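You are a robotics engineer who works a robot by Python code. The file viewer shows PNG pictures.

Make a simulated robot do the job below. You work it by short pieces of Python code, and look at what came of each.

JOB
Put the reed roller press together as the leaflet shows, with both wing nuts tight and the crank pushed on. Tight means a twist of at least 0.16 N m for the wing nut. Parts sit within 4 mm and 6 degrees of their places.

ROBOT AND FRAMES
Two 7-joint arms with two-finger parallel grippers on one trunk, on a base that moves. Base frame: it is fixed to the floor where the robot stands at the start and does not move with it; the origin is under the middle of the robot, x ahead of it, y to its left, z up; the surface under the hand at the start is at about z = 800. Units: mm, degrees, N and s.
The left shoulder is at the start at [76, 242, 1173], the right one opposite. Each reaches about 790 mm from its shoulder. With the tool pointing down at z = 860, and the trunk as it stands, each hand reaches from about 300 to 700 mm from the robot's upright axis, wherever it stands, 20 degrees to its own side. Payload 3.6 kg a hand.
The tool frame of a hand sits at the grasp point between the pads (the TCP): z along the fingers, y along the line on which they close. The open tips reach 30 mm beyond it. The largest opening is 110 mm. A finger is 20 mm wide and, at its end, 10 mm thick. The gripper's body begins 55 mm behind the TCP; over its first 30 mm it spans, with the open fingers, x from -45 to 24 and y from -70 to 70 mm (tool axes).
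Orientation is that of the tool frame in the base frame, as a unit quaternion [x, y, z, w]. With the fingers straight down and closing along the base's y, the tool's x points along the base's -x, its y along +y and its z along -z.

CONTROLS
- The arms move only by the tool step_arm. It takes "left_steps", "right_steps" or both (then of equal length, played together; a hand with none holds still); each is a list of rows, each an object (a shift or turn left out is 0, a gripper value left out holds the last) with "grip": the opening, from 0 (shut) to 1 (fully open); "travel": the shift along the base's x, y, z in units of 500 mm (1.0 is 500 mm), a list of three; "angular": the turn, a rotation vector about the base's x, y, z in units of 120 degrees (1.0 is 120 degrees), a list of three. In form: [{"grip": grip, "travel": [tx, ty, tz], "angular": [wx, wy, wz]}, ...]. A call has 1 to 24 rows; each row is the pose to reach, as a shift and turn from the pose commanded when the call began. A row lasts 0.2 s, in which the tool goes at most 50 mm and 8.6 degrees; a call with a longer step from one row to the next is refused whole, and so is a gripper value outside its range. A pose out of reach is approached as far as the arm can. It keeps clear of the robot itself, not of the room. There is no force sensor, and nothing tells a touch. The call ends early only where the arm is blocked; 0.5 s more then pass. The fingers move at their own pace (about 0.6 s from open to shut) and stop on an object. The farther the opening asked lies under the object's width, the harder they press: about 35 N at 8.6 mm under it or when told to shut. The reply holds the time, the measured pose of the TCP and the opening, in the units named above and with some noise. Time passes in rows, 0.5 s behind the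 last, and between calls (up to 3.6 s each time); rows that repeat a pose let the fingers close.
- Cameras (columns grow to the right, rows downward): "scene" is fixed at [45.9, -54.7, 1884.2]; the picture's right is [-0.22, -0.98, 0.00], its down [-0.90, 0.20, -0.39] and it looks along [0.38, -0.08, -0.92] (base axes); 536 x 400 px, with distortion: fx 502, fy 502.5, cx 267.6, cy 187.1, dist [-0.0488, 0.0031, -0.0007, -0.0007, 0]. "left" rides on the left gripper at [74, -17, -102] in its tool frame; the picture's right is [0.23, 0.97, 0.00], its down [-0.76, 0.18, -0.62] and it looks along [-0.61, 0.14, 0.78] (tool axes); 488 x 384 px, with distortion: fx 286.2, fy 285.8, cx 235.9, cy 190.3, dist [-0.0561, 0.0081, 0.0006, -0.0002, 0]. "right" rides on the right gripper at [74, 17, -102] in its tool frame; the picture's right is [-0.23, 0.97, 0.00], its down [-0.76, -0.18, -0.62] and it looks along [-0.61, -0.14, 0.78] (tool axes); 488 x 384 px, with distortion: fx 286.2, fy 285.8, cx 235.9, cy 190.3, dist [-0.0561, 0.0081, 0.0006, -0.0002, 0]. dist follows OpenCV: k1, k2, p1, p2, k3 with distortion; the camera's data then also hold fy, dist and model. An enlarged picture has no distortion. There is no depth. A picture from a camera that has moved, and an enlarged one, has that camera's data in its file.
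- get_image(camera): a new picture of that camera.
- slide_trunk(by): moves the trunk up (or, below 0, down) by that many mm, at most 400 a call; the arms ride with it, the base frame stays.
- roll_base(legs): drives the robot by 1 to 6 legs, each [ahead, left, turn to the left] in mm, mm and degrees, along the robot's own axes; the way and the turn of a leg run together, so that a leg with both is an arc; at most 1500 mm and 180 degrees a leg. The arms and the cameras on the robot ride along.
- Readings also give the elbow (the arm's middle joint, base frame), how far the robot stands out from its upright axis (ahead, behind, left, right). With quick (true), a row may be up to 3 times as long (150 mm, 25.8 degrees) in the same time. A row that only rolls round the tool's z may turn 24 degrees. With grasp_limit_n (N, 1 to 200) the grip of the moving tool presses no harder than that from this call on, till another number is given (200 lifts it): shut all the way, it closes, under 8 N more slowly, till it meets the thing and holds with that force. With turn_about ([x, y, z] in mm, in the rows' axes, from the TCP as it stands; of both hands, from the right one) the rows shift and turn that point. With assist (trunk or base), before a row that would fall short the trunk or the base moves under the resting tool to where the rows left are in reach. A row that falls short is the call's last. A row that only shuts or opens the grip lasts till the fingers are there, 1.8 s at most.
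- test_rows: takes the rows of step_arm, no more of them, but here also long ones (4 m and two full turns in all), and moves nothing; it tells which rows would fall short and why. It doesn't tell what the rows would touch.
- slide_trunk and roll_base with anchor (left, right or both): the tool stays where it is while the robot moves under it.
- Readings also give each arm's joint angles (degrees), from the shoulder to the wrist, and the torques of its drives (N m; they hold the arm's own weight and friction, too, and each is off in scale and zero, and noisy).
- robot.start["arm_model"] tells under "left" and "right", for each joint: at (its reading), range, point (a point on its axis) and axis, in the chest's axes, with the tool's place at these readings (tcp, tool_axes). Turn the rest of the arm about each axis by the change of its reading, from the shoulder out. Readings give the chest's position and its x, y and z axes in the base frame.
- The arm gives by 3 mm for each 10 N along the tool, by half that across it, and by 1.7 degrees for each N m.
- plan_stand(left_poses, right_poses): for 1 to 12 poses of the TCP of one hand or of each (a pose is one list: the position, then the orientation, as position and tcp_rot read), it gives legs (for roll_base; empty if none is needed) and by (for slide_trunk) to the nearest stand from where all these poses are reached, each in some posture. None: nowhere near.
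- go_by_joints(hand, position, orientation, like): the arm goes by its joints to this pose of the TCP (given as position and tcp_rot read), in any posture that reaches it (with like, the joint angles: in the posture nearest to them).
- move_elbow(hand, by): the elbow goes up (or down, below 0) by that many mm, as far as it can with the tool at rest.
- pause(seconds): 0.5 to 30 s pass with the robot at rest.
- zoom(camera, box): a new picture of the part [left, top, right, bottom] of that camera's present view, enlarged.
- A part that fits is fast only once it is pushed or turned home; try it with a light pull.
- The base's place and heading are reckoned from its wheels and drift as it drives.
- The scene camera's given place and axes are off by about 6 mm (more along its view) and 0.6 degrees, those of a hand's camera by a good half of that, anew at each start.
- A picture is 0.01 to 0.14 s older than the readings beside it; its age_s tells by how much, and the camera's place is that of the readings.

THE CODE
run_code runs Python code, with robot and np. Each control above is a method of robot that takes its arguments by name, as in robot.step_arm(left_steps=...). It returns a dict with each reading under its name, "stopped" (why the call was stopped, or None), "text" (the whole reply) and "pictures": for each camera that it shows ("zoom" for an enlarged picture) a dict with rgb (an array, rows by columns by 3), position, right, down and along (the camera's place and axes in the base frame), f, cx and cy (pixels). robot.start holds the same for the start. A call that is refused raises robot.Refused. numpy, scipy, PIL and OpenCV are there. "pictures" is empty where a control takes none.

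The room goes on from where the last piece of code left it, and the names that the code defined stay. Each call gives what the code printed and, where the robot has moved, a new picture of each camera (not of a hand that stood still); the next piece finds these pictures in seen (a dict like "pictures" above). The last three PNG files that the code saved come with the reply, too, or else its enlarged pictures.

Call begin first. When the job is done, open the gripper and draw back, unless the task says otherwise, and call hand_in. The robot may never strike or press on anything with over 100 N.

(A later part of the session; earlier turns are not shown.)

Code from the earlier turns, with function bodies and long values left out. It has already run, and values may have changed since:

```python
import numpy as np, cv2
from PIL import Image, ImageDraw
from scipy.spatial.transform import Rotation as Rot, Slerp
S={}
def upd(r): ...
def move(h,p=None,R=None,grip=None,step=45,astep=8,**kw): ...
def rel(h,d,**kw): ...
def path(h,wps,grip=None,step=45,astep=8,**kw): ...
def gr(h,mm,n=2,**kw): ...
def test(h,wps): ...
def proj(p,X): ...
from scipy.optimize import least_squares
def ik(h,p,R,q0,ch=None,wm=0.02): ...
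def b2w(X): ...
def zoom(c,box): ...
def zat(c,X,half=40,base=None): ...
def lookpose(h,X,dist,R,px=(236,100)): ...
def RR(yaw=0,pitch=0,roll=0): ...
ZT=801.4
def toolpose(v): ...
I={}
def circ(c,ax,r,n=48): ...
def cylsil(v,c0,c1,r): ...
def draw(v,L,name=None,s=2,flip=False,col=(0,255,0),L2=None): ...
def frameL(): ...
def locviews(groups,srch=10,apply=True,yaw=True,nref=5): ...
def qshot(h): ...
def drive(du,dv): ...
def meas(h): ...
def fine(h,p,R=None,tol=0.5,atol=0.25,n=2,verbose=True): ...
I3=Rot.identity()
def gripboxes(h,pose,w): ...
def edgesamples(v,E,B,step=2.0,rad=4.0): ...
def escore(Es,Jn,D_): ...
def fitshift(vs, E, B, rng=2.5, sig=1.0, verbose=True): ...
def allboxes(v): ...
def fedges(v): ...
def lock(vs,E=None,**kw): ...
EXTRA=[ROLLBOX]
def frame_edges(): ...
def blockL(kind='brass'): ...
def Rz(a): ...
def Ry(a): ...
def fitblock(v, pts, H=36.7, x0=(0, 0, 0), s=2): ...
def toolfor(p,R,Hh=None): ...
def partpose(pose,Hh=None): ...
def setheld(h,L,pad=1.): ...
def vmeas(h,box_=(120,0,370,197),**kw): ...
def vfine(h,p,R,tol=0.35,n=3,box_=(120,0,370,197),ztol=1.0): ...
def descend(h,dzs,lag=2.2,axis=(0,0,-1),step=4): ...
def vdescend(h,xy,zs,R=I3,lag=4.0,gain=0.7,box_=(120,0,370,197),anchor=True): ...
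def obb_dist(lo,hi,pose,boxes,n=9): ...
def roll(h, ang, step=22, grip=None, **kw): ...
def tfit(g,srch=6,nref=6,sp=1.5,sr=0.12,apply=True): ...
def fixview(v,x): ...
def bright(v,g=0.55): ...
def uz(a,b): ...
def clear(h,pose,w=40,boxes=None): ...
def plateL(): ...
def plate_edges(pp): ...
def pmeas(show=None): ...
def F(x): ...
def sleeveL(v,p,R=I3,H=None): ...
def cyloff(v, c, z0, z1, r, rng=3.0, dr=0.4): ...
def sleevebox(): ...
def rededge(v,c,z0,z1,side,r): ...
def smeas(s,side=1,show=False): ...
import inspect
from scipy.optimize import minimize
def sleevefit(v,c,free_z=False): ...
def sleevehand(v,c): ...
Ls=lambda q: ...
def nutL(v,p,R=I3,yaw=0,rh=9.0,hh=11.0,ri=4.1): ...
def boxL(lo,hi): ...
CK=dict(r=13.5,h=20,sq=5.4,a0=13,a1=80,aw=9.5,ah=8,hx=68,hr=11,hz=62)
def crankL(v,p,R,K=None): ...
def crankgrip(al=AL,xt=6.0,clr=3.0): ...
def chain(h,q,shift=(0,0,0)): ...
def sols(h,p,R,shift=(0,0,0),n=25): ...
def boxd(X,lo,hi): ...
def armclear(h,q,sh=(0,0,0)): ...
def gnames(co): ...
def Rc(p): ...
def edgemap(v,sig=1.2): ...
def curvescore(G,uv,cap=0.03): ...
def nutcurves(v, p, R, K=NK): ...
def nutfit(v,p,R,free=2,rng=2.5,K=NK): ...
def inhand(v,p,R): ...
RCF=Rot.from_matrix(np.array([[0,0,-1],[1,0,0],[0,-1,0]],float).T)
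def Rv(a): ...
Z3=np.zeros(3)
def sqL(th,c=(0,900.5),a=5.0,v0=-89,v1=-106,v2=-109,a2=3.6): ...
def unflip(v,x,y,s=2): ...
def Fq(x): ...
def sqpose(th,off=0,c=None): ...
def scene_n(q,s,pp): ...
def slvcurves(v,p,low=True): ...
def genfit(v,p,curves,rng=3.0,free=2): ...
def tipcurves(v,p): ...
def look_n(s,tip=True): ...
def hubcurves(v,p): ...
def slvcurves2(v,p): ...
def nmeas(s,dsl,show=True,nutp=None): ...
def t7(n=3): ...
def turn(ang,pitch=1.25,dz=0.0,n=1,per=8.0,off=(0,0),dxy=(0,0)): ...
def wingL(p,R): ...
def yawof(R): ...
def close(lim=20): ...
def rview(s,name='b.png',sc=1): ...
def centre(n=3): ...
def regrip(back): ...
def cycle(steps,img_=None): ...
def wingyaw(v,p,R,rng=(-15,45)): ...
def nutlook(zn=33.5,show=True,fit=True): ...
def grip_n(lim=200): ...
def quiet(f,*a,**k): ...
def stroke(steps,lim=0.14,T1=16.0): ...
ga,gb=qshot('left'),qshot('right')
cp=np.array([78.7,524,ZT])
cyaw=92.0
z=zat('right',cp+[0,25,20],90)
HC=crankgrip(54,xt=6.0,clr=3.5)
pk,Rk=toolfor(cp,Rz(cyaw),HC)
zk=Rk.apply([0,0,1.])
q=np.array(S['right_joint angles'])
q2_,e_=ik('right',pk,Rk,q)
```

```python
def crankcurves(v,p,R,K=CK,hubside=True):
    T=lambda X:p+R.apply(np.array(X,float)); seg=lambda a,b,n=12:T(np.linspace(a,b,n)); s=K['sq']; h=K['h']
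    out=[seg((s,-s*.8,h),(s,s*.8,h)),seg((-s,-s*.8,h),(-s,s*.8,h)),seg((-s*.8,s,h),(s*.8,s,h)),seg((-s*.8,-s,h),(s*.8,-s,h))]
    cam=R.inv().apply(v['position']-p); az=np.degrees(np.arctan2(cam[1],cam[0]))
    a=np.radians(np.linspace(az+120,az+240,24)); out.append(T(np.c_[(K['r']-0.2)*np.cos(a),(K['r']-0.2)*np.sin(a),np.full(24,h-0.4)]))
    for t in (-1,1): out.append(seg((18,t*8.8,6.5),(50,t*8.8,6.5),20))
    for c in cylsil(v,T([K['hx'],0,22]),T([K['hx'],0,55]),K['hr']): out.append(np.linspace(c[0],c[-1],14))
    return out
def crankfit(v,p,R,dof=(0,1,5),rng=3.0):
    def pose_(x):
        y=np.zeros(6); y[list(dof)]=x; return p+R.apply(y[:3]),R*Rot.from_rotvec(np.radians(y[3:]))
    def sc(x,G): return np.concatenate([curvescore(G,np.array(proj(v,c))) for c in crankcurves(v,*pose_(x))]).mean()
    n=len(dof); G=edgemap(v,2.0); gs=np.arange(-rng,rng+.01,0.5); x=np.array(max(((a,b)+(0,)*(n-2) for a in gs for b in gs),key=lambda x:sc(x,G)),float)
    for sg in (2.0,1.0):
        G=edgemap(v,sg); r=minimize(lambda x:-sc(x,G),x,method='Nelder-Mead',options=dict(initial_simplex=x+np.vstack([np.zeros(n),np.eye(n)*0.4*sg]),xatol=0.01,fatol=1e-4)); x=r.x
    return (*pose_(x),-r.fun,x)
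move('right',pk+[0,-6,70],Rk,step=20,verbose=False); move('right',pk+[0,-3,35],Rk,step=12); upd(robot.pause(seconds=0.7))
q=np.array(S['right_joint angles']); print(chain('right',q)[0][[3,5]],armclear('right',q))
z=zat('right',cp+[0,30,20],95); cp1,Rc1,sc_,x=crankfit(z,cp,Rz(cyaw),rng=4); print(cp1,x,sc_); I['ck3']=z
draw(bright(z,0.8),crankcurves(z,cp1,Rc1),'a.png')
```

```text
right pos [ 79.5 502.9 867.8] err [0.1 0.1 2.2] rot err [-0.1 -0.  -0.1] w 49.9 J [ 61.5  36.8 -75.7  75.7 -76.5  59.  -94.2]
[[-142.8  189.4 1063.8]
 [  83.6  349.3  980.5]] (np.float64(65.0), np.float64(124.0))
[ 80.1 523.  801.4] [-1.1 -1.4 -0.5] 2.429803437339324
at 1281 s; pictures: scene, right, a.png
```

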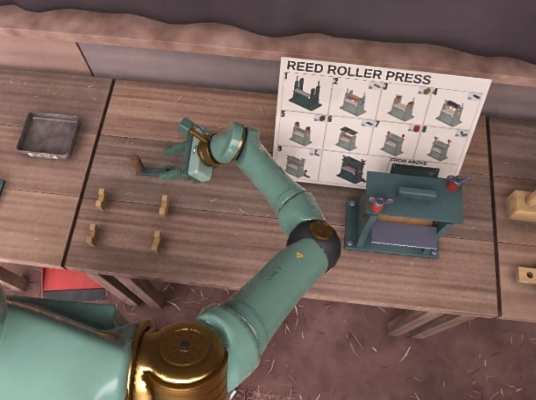

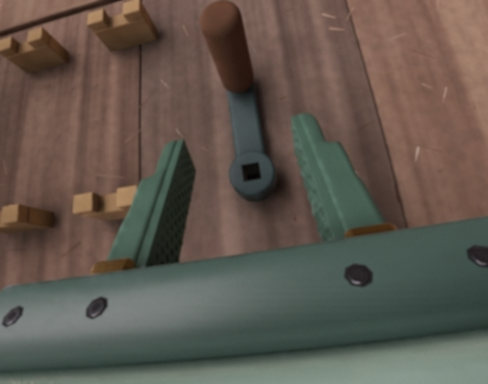

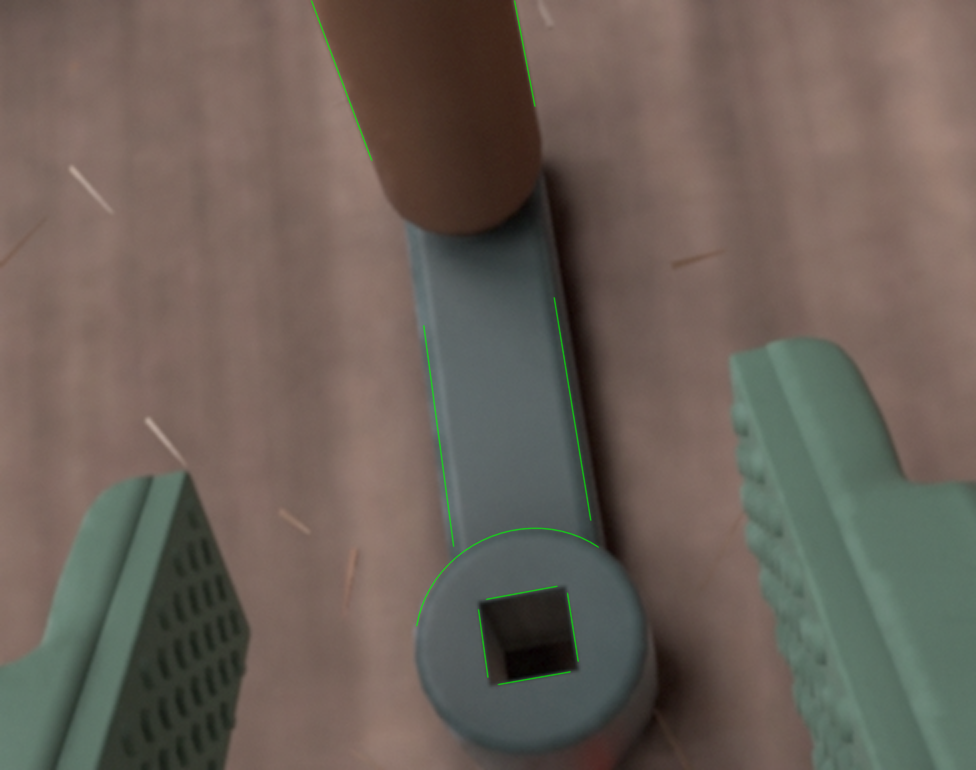

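```python
pk,Rk=toolfor(cp1,Rc1,HC)
move('right',pk+[0,0,8],Rk,step=10,verbose=False); fine('right',pk+[0,0,1],Rk,n=2)
z=zat('right',cp1+[0,25,20],85); cp2,Rc2,sc_,x=crankfit(z,cp1,Rc1,rng=2); pose=toolpose(z); print(cp2,x,sc_,'in hand',pose[1].inv().apply(cp2-pose[0]),HC['p'])
print('free z',crankfit(z,cp2,Rc2,dof=(0,1,2,5),rng=0.5)[3])
pk,Rk=toolfor(cp2,Rc2,HC); fine('right',pk,Rk,n=1)
T0=np.array(S['right_joint torques'])
gr('right',32,n=2); gr('right',0,n=3,grasp_limit_n=200); upd(robot.pause(seconds=0.5))
z=zat('right',cp1+[0,25,20],85); cp3,Rc3,sc_,x=crankfit(z,cp2,Rc2,rng=2); pose=toolpose(z); print(cp3,x,sc_)
HK={'p':pose[1].inv().apply(cp3-pose[0]),'R':pose[1].inv()*Rc3}; print(HK['p'],np.degrees((HC['R'].inv()*HK['R']).as_rotvec()))
rel('right',[0,0,40],step=10); upd(robot.pause(seconds=0.7))
pp=partpose(meas('right'),HK); z=zat('right',pp[0]+[0,25,20],85); I['t12']=z; pp=partpose(toolpose(z),HK); r_=crankfit(z,*pp,dof=(0,1,4,5),rng=1); print(r_[2],r_[3])
draw(bright(z,0.8),crankL(z,*pp),'a.png')
```

```text
right fine [ 81.  505.2 831.6] left err [0.4 0.5 0. ] [0.03, -0.34, -0.02] n 2 w 49.9
[ 80.  522.7 801.4] [-0.2  0.2 -0. ] 2.077167436389687 in hand [-14.2  -0.7  32. ] [-12.9   0.   32. ]
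free z [ 2.2  0.6 -5.2 -0.7]
right fine [ 80.6 505.4 830.2] left err [ 0.2  1.  -0.4] [0.0, 0.15, -0.05] n 1 w 49.9
right pos [ 79.4 504.2 830.3] err [-1.2 -1.2  0.1] rot err [ 0.  0. -0.] w 31.9 J [ 58.2  33.3 -75.3  69.1 -75.4  58.5 -99.5]
right pos [ 79.3 504.3 830.3] err [-1.3 -1.1  0.1] rot err [ 0.  0. -0.] w 24.3 J [ 58.2  33.4 -75.3  69.3 -75.4  58.4 -99.4]
[ 79.9 522.9 801.4] [ 0.1  0.1 -0.1] 2.0559876131156725
[-13.    0.1  31.1] [-0.2  0.  -0. ]
right pos [ 78.8 507.7 870.7] err [-1.8  2.3  0.5] rot err [-0.2  0.  -0.1] w 24.3 J [ 61.7  36.7 -75.7  76.7 -77.3  58.3 -92. ]
1.925945353807089 [-0.   0.  -0.4  0.1]
at 1292 s; pictures: scene, right, a.png
```

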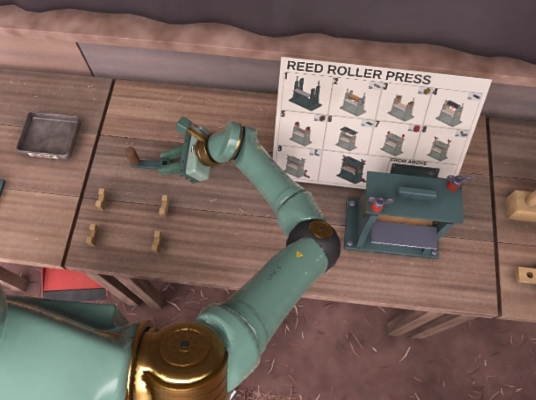

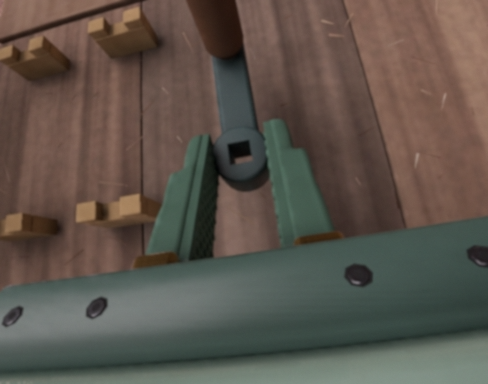

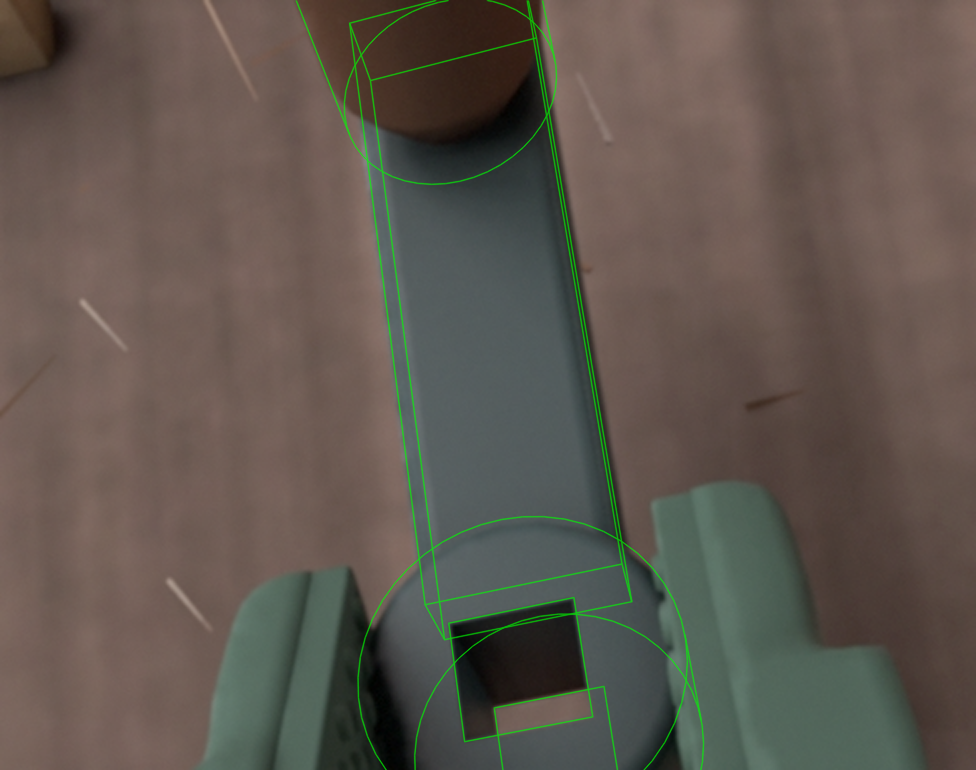

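```python
Rf=RCF*HK['R'].inv()
path('right',[(pk+[0,-10,160],Rk),((70,470,1060),RR(272,-40)),((30,430,1130),RR(230,-15)),((-20,380,1170),RR(150,5)),((-60,250,1175),RR(90,25))],step=35,astep=7)
upd(robot.pause(seconds=0.6)); pp=partpose(meas('right'),HK); print(pp[0],[ (pp[0]+pp[1].apply(x)).round(0) for x in ([78,0,0],[78,0,66])])
z=zat('right',pp[0]+pp[1].apply([15,0,20]),85); pp=partpose(toolpose(z),HK); r_=crankfit(z,*pp,dof=(0,1,4,5),rng=1); print(r_[2],r_[3])
draw(bright(z,0.8),crankL(z,*pp),'a.png',s=1); print(S['stands out'],b2w(np.array(S['right_elbow'])))
```

```text
right pos [ -60.7  247.6 1174.7] err [-0.7 -2.4 -0.3] rot err [-0.2 -0.1  0.1] w 24.3 J [111.8  83.  -78.8 113.  -98.6 120.5  88.8]
[ -59.9  273.1 1151.9] [array([ -60.,  258., 1075.]), array([ -59.,  193., 1088.])]
2.27003525065018 [-0.  -0.1 -0.5  0.6]
[514.0, 318.0, 540.0, 613.0] [-291.3   38.1 1230.3]
at 1301 s; pictures: scene, right, a.png
```

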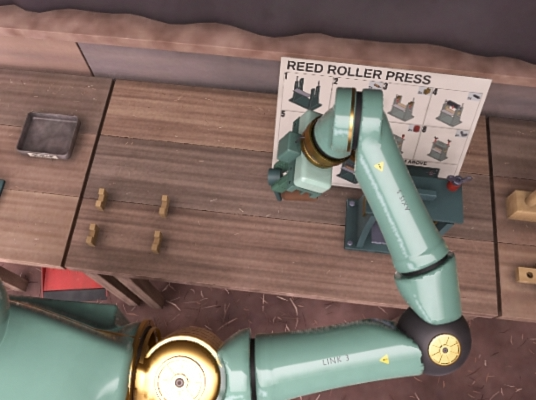

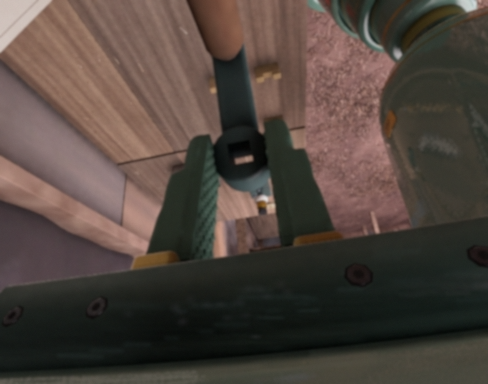

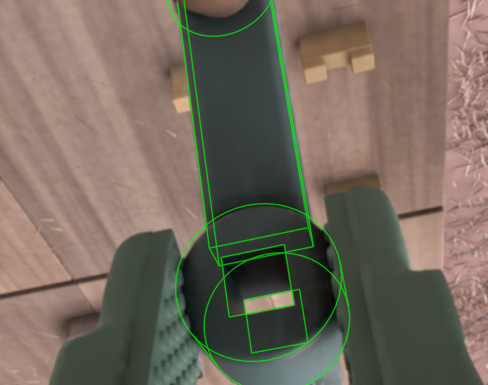

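```python
move('right',(-70,330,1178),RR(90,25),verbose=False); move('left',(0,800,1120),RR(180),verbose=False)
drive(0,-280); drive(0,-275)
ga,gb=qshot('left'),qshot('right'); locviews([ga,gb],srch=16)
print('base',b2w(np.r_[S['robot x, y, heading'][:2],0]), meas('left')[0], meas('right')[0])
Image.fromarray(np.zeros((4,4,3),np.uint8)).save('a.png')
```

```text
base [-439.7  299.5   -0. ] -16.8
base [-436.8   24.3   -0. ] -16.8
matches 92 median shift [-1.75, 7.38, 0.0]
matches 177 median shift [0.93, 10.98, 0.0]
fix [-0.18, 11.2, 0.61] at [-90.4  96.8 801.4] inl 90 / 269 med 1.07
base [-436.2   31.8   -0. ] [   3.4  249.3 1120.1] [ -62.4 -222.1 1176.6]
at 1310 s; pictures: scene, right, left
```

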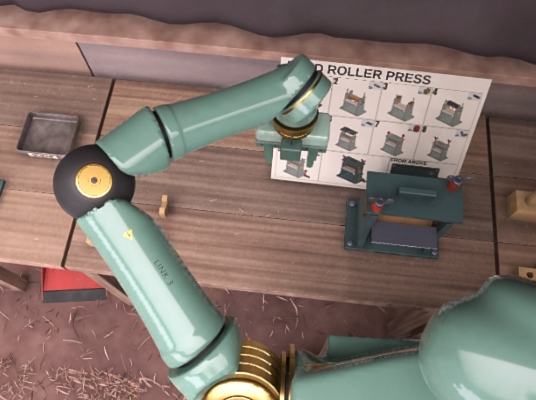

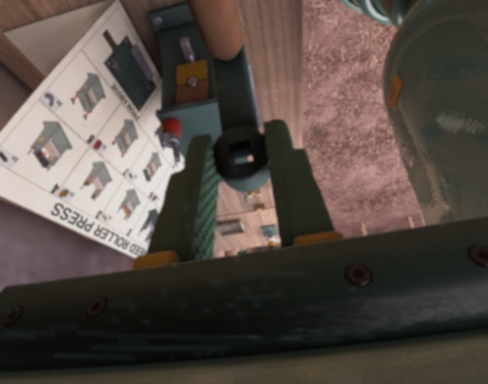

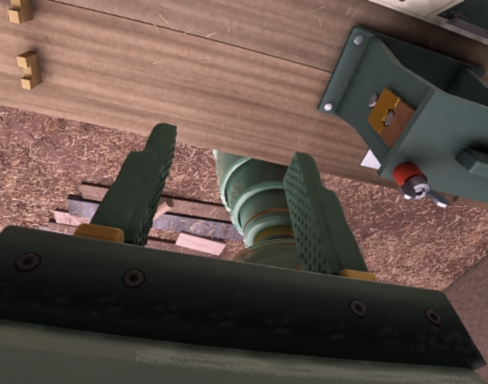

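```python
move('left',(40,300,1080),RR(180),verbose=False)
ga=qshot('left'); x=locviews([ga],srch=8,apply=False)
gb=qshot('right'); x=locviews([gb],srch=8,apply=False)
x=locviews([ga,gb],srch=8,apply=False)
z=zoom('right',[130,0,290,150]); v=zoom('left',[300,0,488,250])
draw(bright(z,0.7),frameL() if len(inspect.signature(frameL).parameters)==0 else frameL(z),'a.png',flip=True)
draw(bright(v,0.7),frameL() if len(inspect.signature(frameL).parameters)==0 else frameL(v),'b.png',flip=True)
```

```text
matches 77 median shift [0.04, -4.44, 0.0]
fix [0.07, -4.42, -0.3] at [-34.3 266.5 801.4] inl 69 / 77 med 0.12
matches 179 median shift [0.54, 0.04, 0.0]
fix [0.56, 0.07, -0.45] at [-113.2   52.7  801.4] inl 156 / 179 med 0.19
matches 77 median shift [0.04, -4.44, 0.0]
matches 179 median shift [0.54, 0.04, 0.0]
fix [0.21, 0.0, -0.04] at [-89.5 117.  801.4] inl 114 / 256 med 0.87
at 1312 s; pictures: scene, left, a.png, b.png
```

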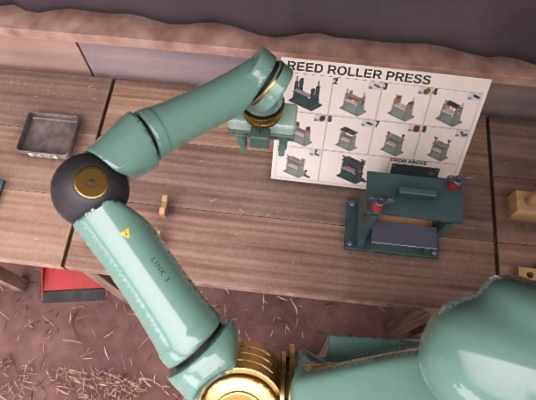

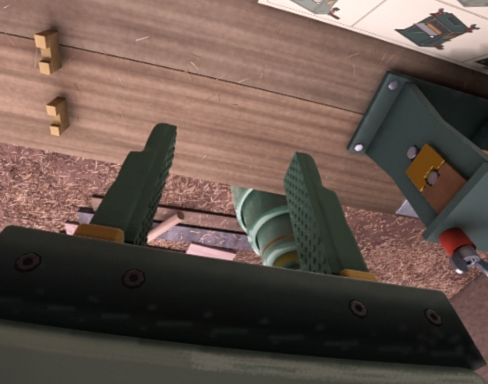

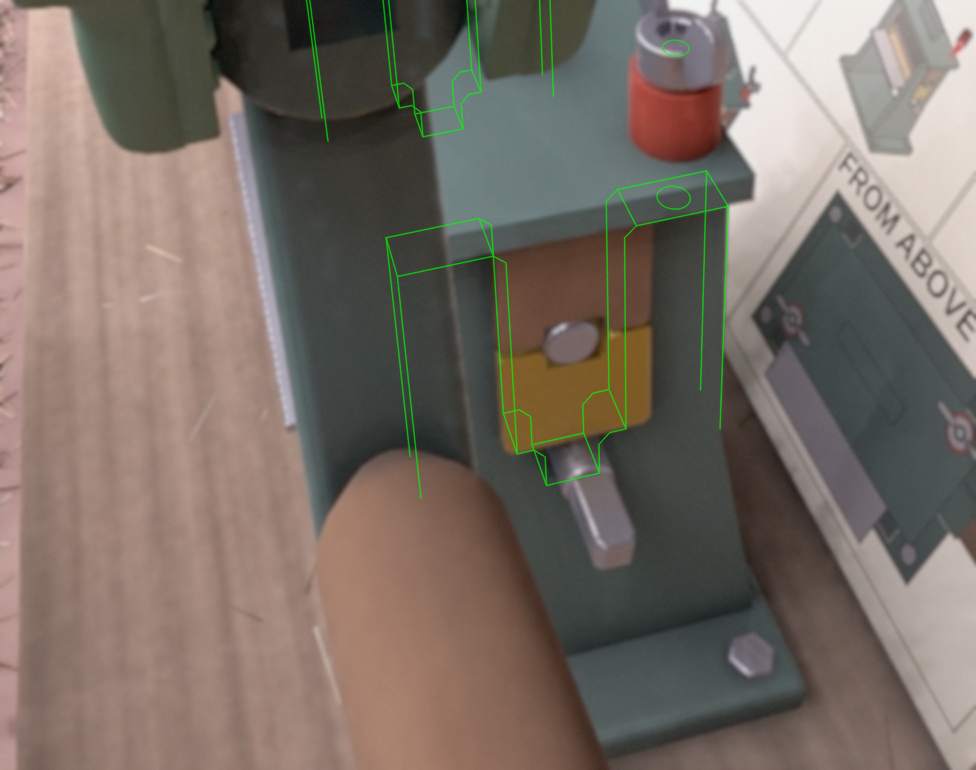

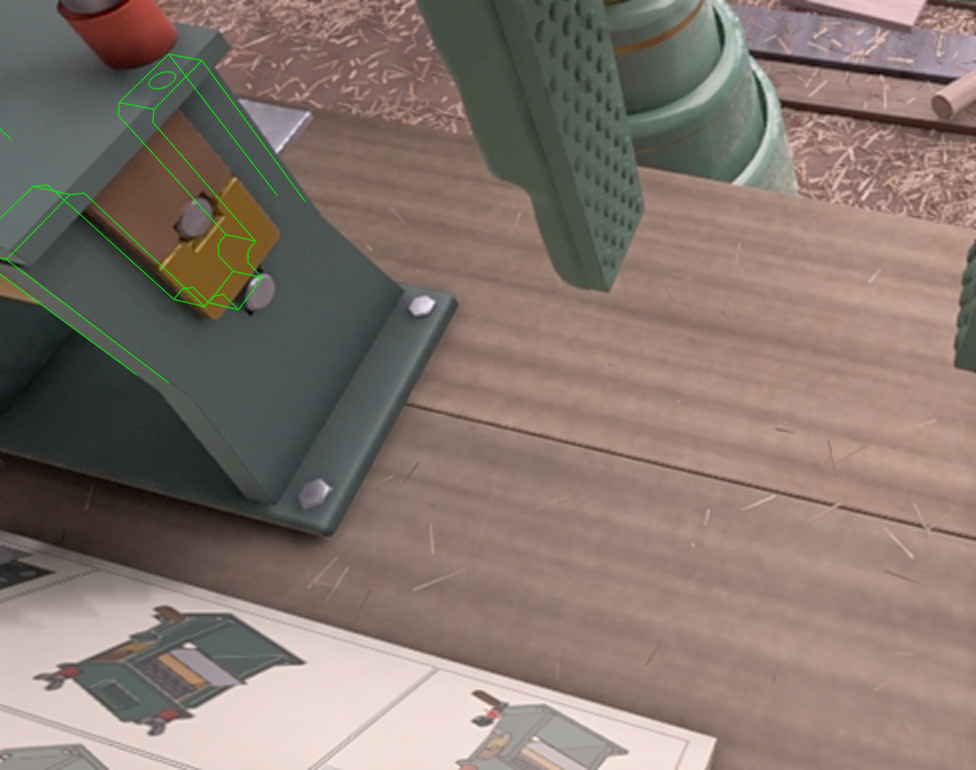

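```python
x=locviews([gb],srch=5,apply=True)
def cpose(u,v,z,R=None): return toolfor(np.array([u,v,z],float),R or RCF,HK)
for w_ in [(-45,-170,1040),(-42,-135,960),(-40,-125,903),(0,-125,900.5),(0,-89,900.5)]: print(w_,cpose(*w_)[0],clear('right',cpose(*w_),26))
path('right',[cpose(-55,-190,1110),cpose(-45,-160,1020),cpose(-42,-135,950)],step=30)
move('right',*cpose(-40,-126,905),step=12); fine('right',*cpose(-40,-126,905),n=1)
Ro=RR(0,20); po=lookpose('left',[0,-105,900],285,Ro,px=(236,190)); print(po,clear('left',(po,Ro),110))
z=zat('right',[0,-102,900],40); I['sq4']=z; draw(bright(z,0.7),sqL(0,(0,900.5),5,-89,-106.9,-109,3.5),'a.png',flip=True)
print(test('left',[((-40,200,1130),RR(120)),((-110,60,1120),RR(50,10)),((-140,-60,1060),RR(10,20)),(po,Ro)])['text'])
```

```text
matches 179 median shift [0.54, 0.04, 0.0]
fix [0.56, 0.07, -0.45] at [-113.2   52.7  801.4] inl 156 / 179 med 0.19
(-45, -170, 1040) [ -45.  -198.8 1057.5] {'rail': 78.9, 'motor': 126.1, 'body': 65.5, 'cam': 111.4, 'fing': 112.7, 'fing2': 106.3, 'wrist': 73.8}
(-42, -135, 960) [ -42.  -163.8  977.5] {'rail': 66.8, 'motor': 88.8, 'body': 53.4, 'cam': 109.3, 'fing': 60.6, 'fing2': 59.1, 'wrist': 62.2}
(-40, -125, 903) [ -40.  -153.8  920.5] {'rail': 73.5, 'motor': 71.8, 'body': 47.9, 'cam': 87.7, 'fing': 50.4, 'fing2': 49.1, 'wrist': 57.5}
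(0, -125, 900.5) [  -0.  -153.8  918. ] {'rail': 62.8, 'motor': 71.3, 'body': 31.2, 'cam': 67.4, 'fing': 49.0, 'fing2': 49.1, 'wrist': 17.5}
(0, -89, 900.5) [  -0.  -117.8  918. ] {'rail': 50.8, 'motor': 36.0, 'body': 59.6, 'cam': 70.9, 'fing': 13.0, 'fing2': 13.1, 'wrist': 30.8}
right pos [ -41.1 -164.8  969.4] err [ 0.9 -1.   1.9] rot err [ 0.1  0.2 -0.1] w 24.3 J [ 82.2  72.3 -89.7 123.6 -93.2  61.9 118.1]
right pos [ -38.6 -153.   923.9] err [1.4 1.9 1.4] rot err [ 0.1  0.2 -0.1] w 24.3 J [ 76.5  68.7 -91.7 120.4 -96.3  55.5 119.4]
right fine [ -40.5 -155.1  921.9] left err [-0.5 -0.3 -0.6] [0.08, 0.17, -0.17] n 1 w 24.3
[-133.9 -128.1  980.5] {'rail': 107.2, 'motor': 97.2, 'body': 124.0, 'cam': 192.9, 'fing': 54.2, 'fing2': 121.3, 'wrist': 162.0}
every row is in reach
every row is in reach
at 1318 s; pictures: scene, right, a.png
```

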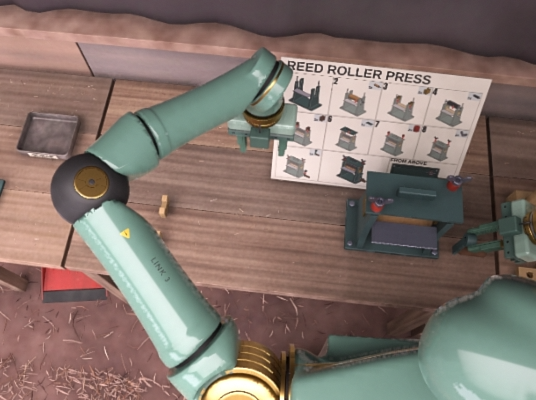

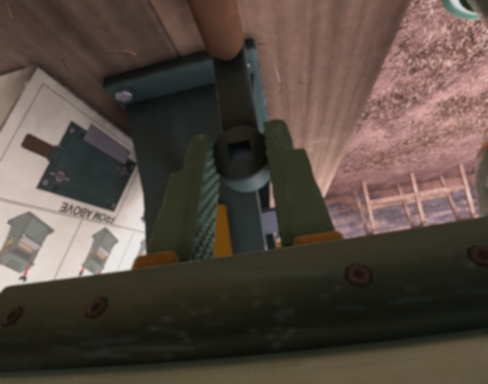

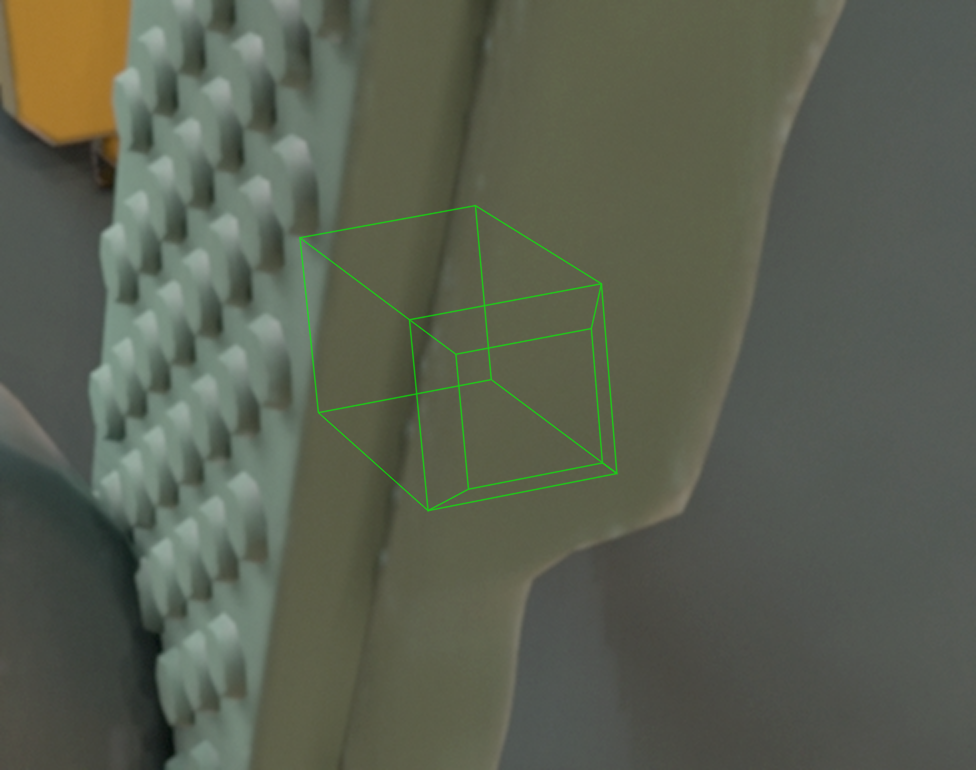

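```python
move('right',*cpose(-64,-127,910),step=10); upd(robot.pause(seconds=0.8))
z=zat('right',[0,-100,900],34); I['sq4']=z; draw(bright(z,0.7),sqL(0,(0,900.5),5,-89,-106.9,-109,3.5),'a.png',flip=True)
```

```text
right pos [ -62.8 -158.3  927.6] err [ 1.2 -2.5  0.1] rot err [-0.2 -0.1  0.1] w 24.3 J [ 75.8  72.2 -92.  125.6 -98.8  54.7 121.5]
at 1319 s; pictures: scene, right, a.png
```

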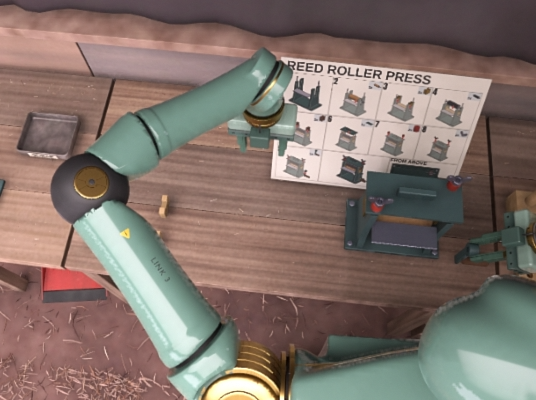

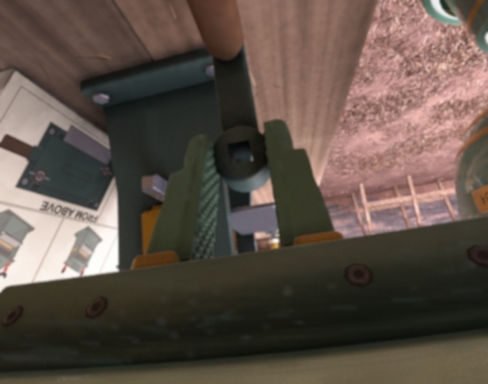

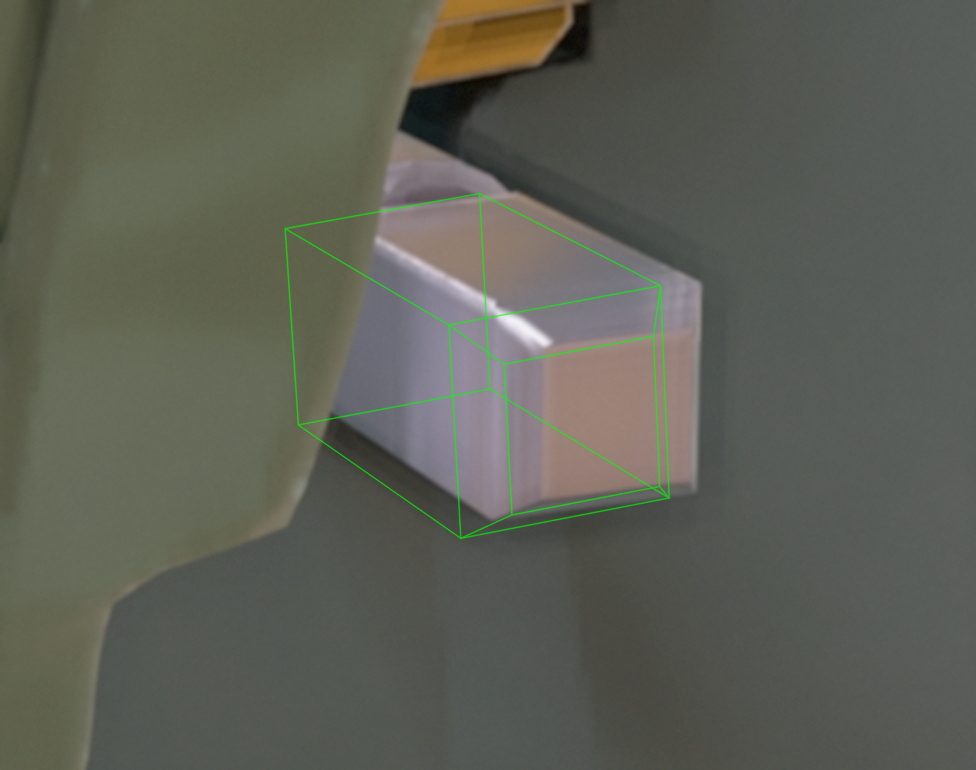

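```python
def sqfit(z,obs,v0=-89,fixv=True):
    def F(x):
        u,zc,th,dv=x; out=[]
        for (sx,k,sz),(px,py) in obs:
            aa=3.5 if k==2 else 4.95; X=Rv(th).apply([sx*aa,v0+dv-[0,17.9,20][k],sz*aa])+[u,0,zc]; out+=list(proj(z,np.array([X]))[0]-unflip(z,px,py))
        return np.r_[out,dv*(3 if fixv else 0.01)]
    r=least_squares(F,[1.5,900,2,0]); return r.x,np.abs(r.fun).max()
z=I['sq4']
ob=[((-1,2,1),(551,347)),((1,2,1),(690,328)),((1,2,-1),(690,481)),((-1,2,-1),(545,498)),((-1,1,1),(497,302)),((1,1,1),(701,283)),((-1,1,-1),(495,520)),((1,1,-1),(696,492)),((1,0,1),(518,193))]
x,err=sqfit(z,ob); print(x.round(2),err)
def sqcurves(c,th,vt=-109):
    T=lambda X:Rv(th).apply(np.array(X,float))+[c[0],vt+109,c[1]]; out=[]
    for a,vv in ((3.5,-109),(4.95,-106.9)):
        C=[[a,vv,a],[-a,vv,a],[-a,vv,-a],[a,vv,-a],[a,vv,a]]
        for i in range(4): out.append(T(np.linspace(C[i],C[i+1],14)[2:-2]))
    return out
draw(bright(z,0.7),sqL(x[2],x[:2],4.95,-89,-106.9,-109,3.5),'a.png',flip=True)
print('earlier',sqfit(I['sq3'],[((-1,2,1),(447,416)),((1,2,1),(610,385)),((1,2,-1),(627,535)),((-1,2,-1),(464,567)),((-1,1,-1),(431,584)),((1,1,-1),(655,541)),((-1,1,1),(404,375)),((1,1,1),(628,333))],v0=-91.8))
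```

```text
[  2.  900.6   4.    0.3] 2.786887307318352
earlier (array([  2.3, 899.5,   0.7,  -0.1]), np.float64(1.6636539208026306))
at 1319 s; pictures: a.png
```

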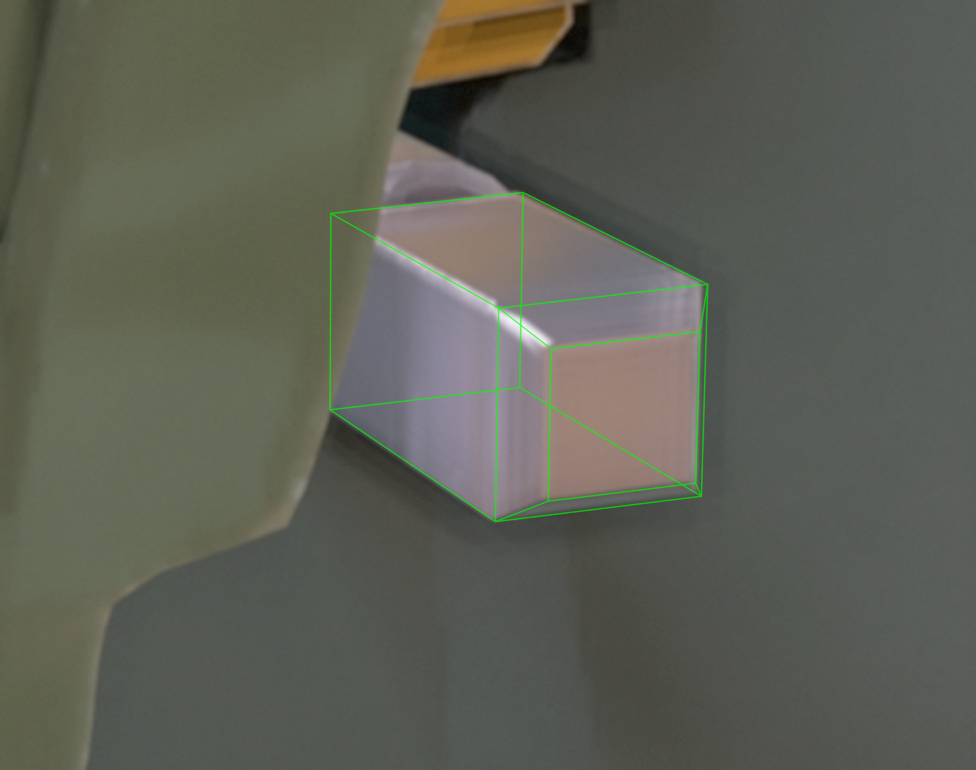

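```python
TH=4.0; RCt=Rv(TH)*RCF; sq=np.array([2.0,-109,900.6])
print(clear('right',cpose(2,-122,900.6,RCt),26))
move('right',*cpose(-25,-124,903,RCt),step=12,verbose=False); move('right',*cpose(2,-122,900.6,RCt),step=8,verbose=False)
fine('right',*cpose(2,-122,900.6,RCt),n=1)
Ro=RR(0,20); po=lookpose('left',[0,-105,900],290,Ro,px=(236,190))
path('left',[((-40,200,1130),RR(120)),((-120,60,1130),RR(50,10)),((-150,-60,1070),RR(10,20))],grip=1.0)
move('left',po,Ro,step=20); upd(robot.pause(seconds=0.8))
pp=partpose(meas('right'),HK)
v=zat('left',[0,-112,900],50); I['cl1']=v; draw(bright(v,0.7),sqL(TH,sq[[0,2]],4.95,-89,-106.9,-109,3.5),'a.png',flip=True,L2=crankL(v,*pp))
z=zat('right',pp[0]+[0,-10,0],50); I['cr1']=z; draw(bright(z,0.6),sqL(TH,sq[[0,2]],4.95,-89,-106.9,-109,3.5),'b.png',flip=True,L2=crankL(z,*pp))
```

```text
{'rail': 65.8, 'motor': 68.2, 'body': 34.2, 'cam': 60.3, 'fing': 46.0, 'fing2': 46.1, 'wrist': 3.3}
right fine [   2.5 -152.1  918.7] left err [-0.7 -1.3  0.6] [-0.06, 0.11, 0.28] n 1 w 24.3
left pos [-149.1  -59.5 1070.8] err [0.9 0.5 0.8] rot err [ 0.1  0.1 -0.3] w 110.0 J [ 134.4  -15.5 -100.8  110.7 -102.5   85.8  -75.9]
left pos [-138.5 -129.3  983.5] err [-0.5 -0.5  0.3] rot err [ 0.1  0.4 -0.1] w 110.0 J [  99.3  -23.5  -99.2   96.2 -141.4  108.4  -96.2]
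at 1332 s; pictures: scene, right, left, a.png, b.png
```

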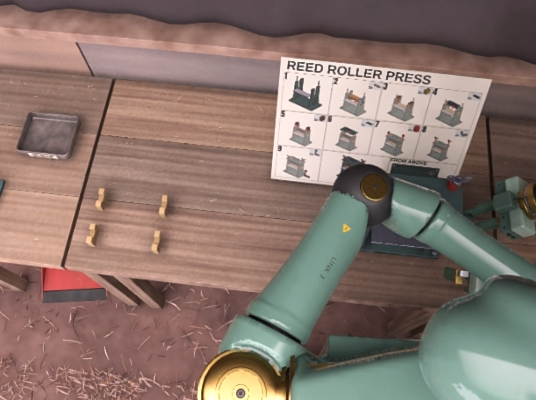

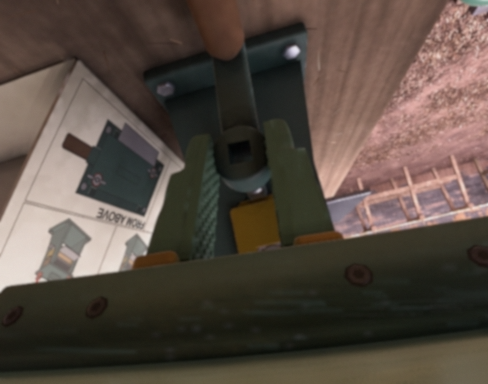

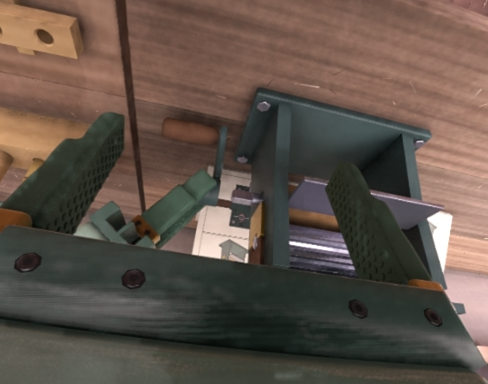

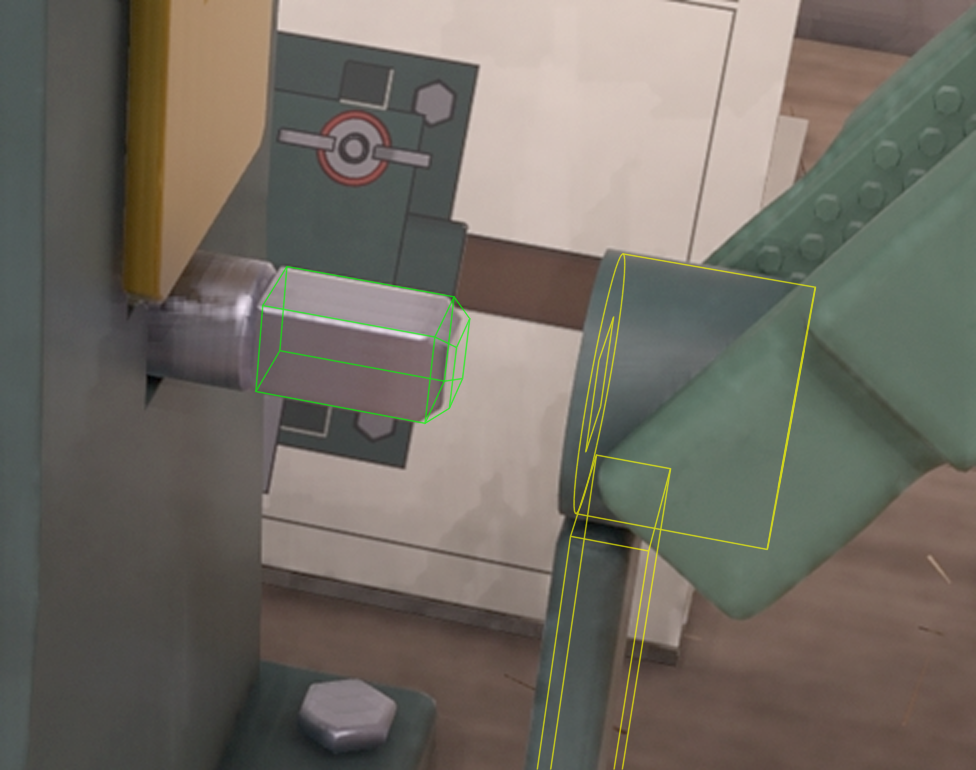

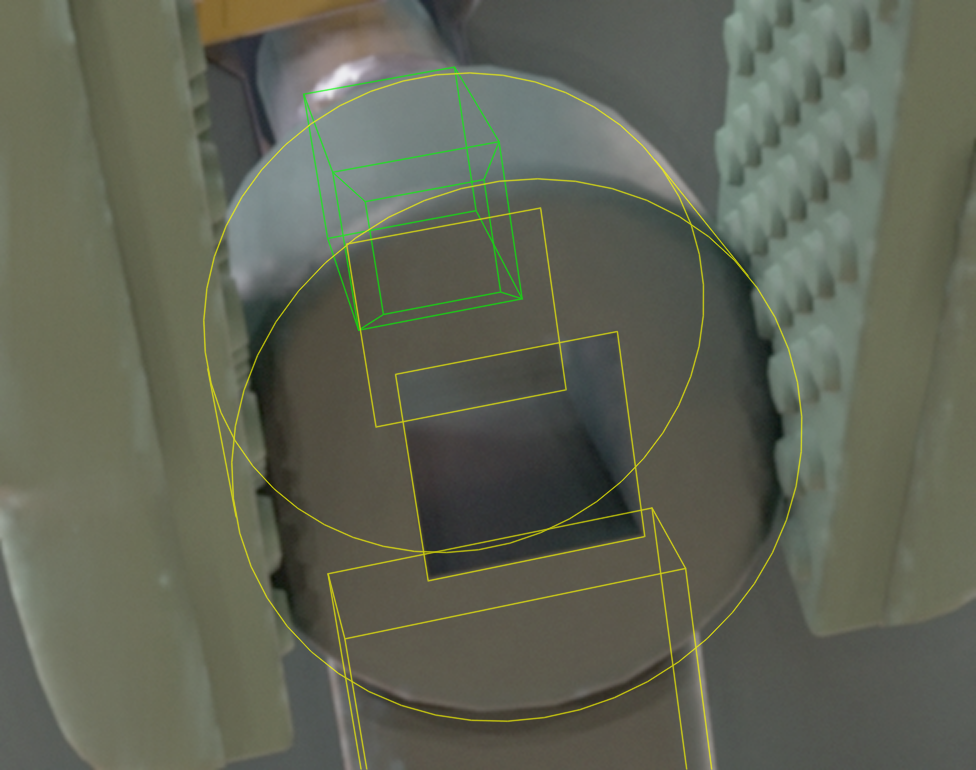

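```python
v=zat('left',[0,-135,865],115); I['cl2']=v
draw(bright(v,0.7),sqL(TH,sq[[0,2]],4.95,-89,-106.9,-109,3.5),'a.png',flip=True,L2=crankL(v,pp[0]+[0,1.5,0.2],pp[1]))
```

```text
at 1332 s; pictures: a.png
```

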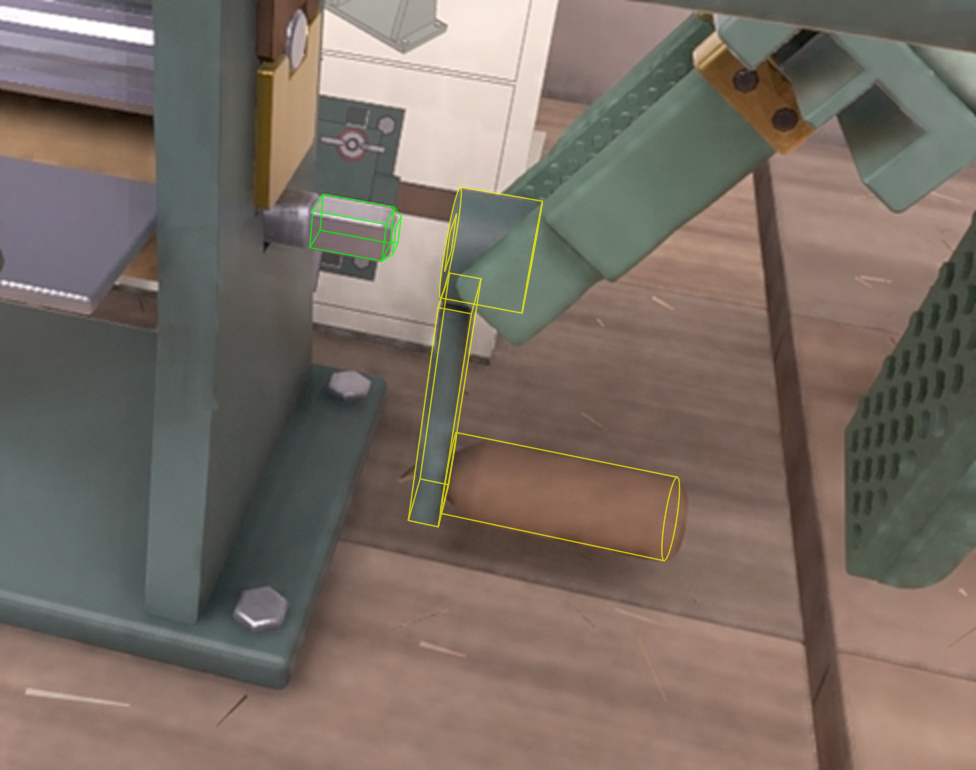

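```python
def linefit(v,curves,dirs,rng,step=0.1,sig=1.2):
    G=edgemap(v,sig); C=[np.array(c) for c in curves]; dirs=np.array(dirs,float); import itertools
    def sc(x): d=np.array(x)@dirs; return np.concatenate([curvescore(G,np.array(proj(v,c+d))) for c in C]).mean()
    gs=np.arange(-rng,rng+.001,step if len(dirs)==1 else 0.25); x=np.array(max(itertools.product(*[gs]*len(dirs)),key=sc))
    n=len(dirs); r=minimize(lambda x:-sc(x),x,method='Nelder-Mead',options=dict(initial_simplex=x+np.vstack([np.zeros(n),np.eye(n)*0.15]),xatol=0.01,fatol=1e-4)); return r.x,-r.fun
def sil(v,a,b,r,n=14): return [np.linspace(c[0],c[-1],n) for c in cylsil(v,np.array(a,float),np.array(b,float),r)]
vL=I['cl1']; d=sq-vL['position']; d/=np.linalg.norm(d); mL=np.cross(d,[0,1,0.]); mL/=np.linalg.norm(mL); mL*=np.sign(mL[2]); print('m',mL)
def sqside(c,v1=-106.5):
    T=lambda X:Rv(TH).apply(np.array(X,float))+[c[0],0,c[2]]; a=4.9
    return [T(np.linspace([a,-90,a],[a,v1,a],16)),T(np.linspace([-a,-90,-a],[-a,v1,-a],16))]
print('square m',linefit(vL,sqside(sq),[mL],2))
print('tip v',linefit(vL,[np.linspace([-1.5,-109,897.5],[-1.5,-109,903.5],12),np.linspace([-1,-109,904],[5,-109,904],8)],[[0,1,0]],2))
for r_ in (13.2,13.4,13.6):
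    S_=sil(vL,pp[0]+[0,0,0],pp[0]+[0,-15,0],r_); top=max(S_,key=lambda c:c[0][2]); S2=sil(vL,pp[0]+[0,0.7,0],pp[0]+[0,-1.0,0],r_,6); bot=min(S2,key=lambda c:c[0][2]); print(r_,linefit(vL,[top],[mL],1.5),linefit(vL,[bot],[mL],1.0))
zR=I['cr1']
for r_ in (6.6,6.8,7.0,7.2,7.4): print(r_,linefit(zR,sil(zR,[2,-80.5,900.6],[2,-88,900.6],r_),[[1,0,0]],2))
draw(bright(zR,0.6),sil(zR,[2,-79.5,900.6],[2,-89,900.6],7.0)+[circ(np.array([2,-89,900.6]),np.array([0,1.,0]),7.0)],'b.png',flip=True)
```

```text
m [ 0.5 -0.   0.9]
square m (array([-0.]), np.float64(3.1099774414863863))
tip v (array([0.8]), np.float64(3.0836144381875075))
13.2 (array([0.5]), np.float64(2.8843936849042393)) (array([-0.7]), np.float64(2.684103056533282))
13.4 (array([0.3]), np.float64(2.884703759870508)) (array([-0.4]), np.float64(2.684894726812827))
13.6 (array([0.1]), np.float64(2.8837776353139106)) (array([-0.3]), np.float64(2.6831047769447736))
6.6 (array([-1.6]), np.float64(0.8561194550771545))
6.8 (array([-1.3]), np.float64(0.8908632407748165))
7.0 (array([-1.1]), np.float64(1.0266770426742748))
7.2 (array([-0.9]), np.float64(1.035781100019081))
7.4 (array([-0.7]), np.float64(1.155711835097615))
at 1332 s; pictures: b.png
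```

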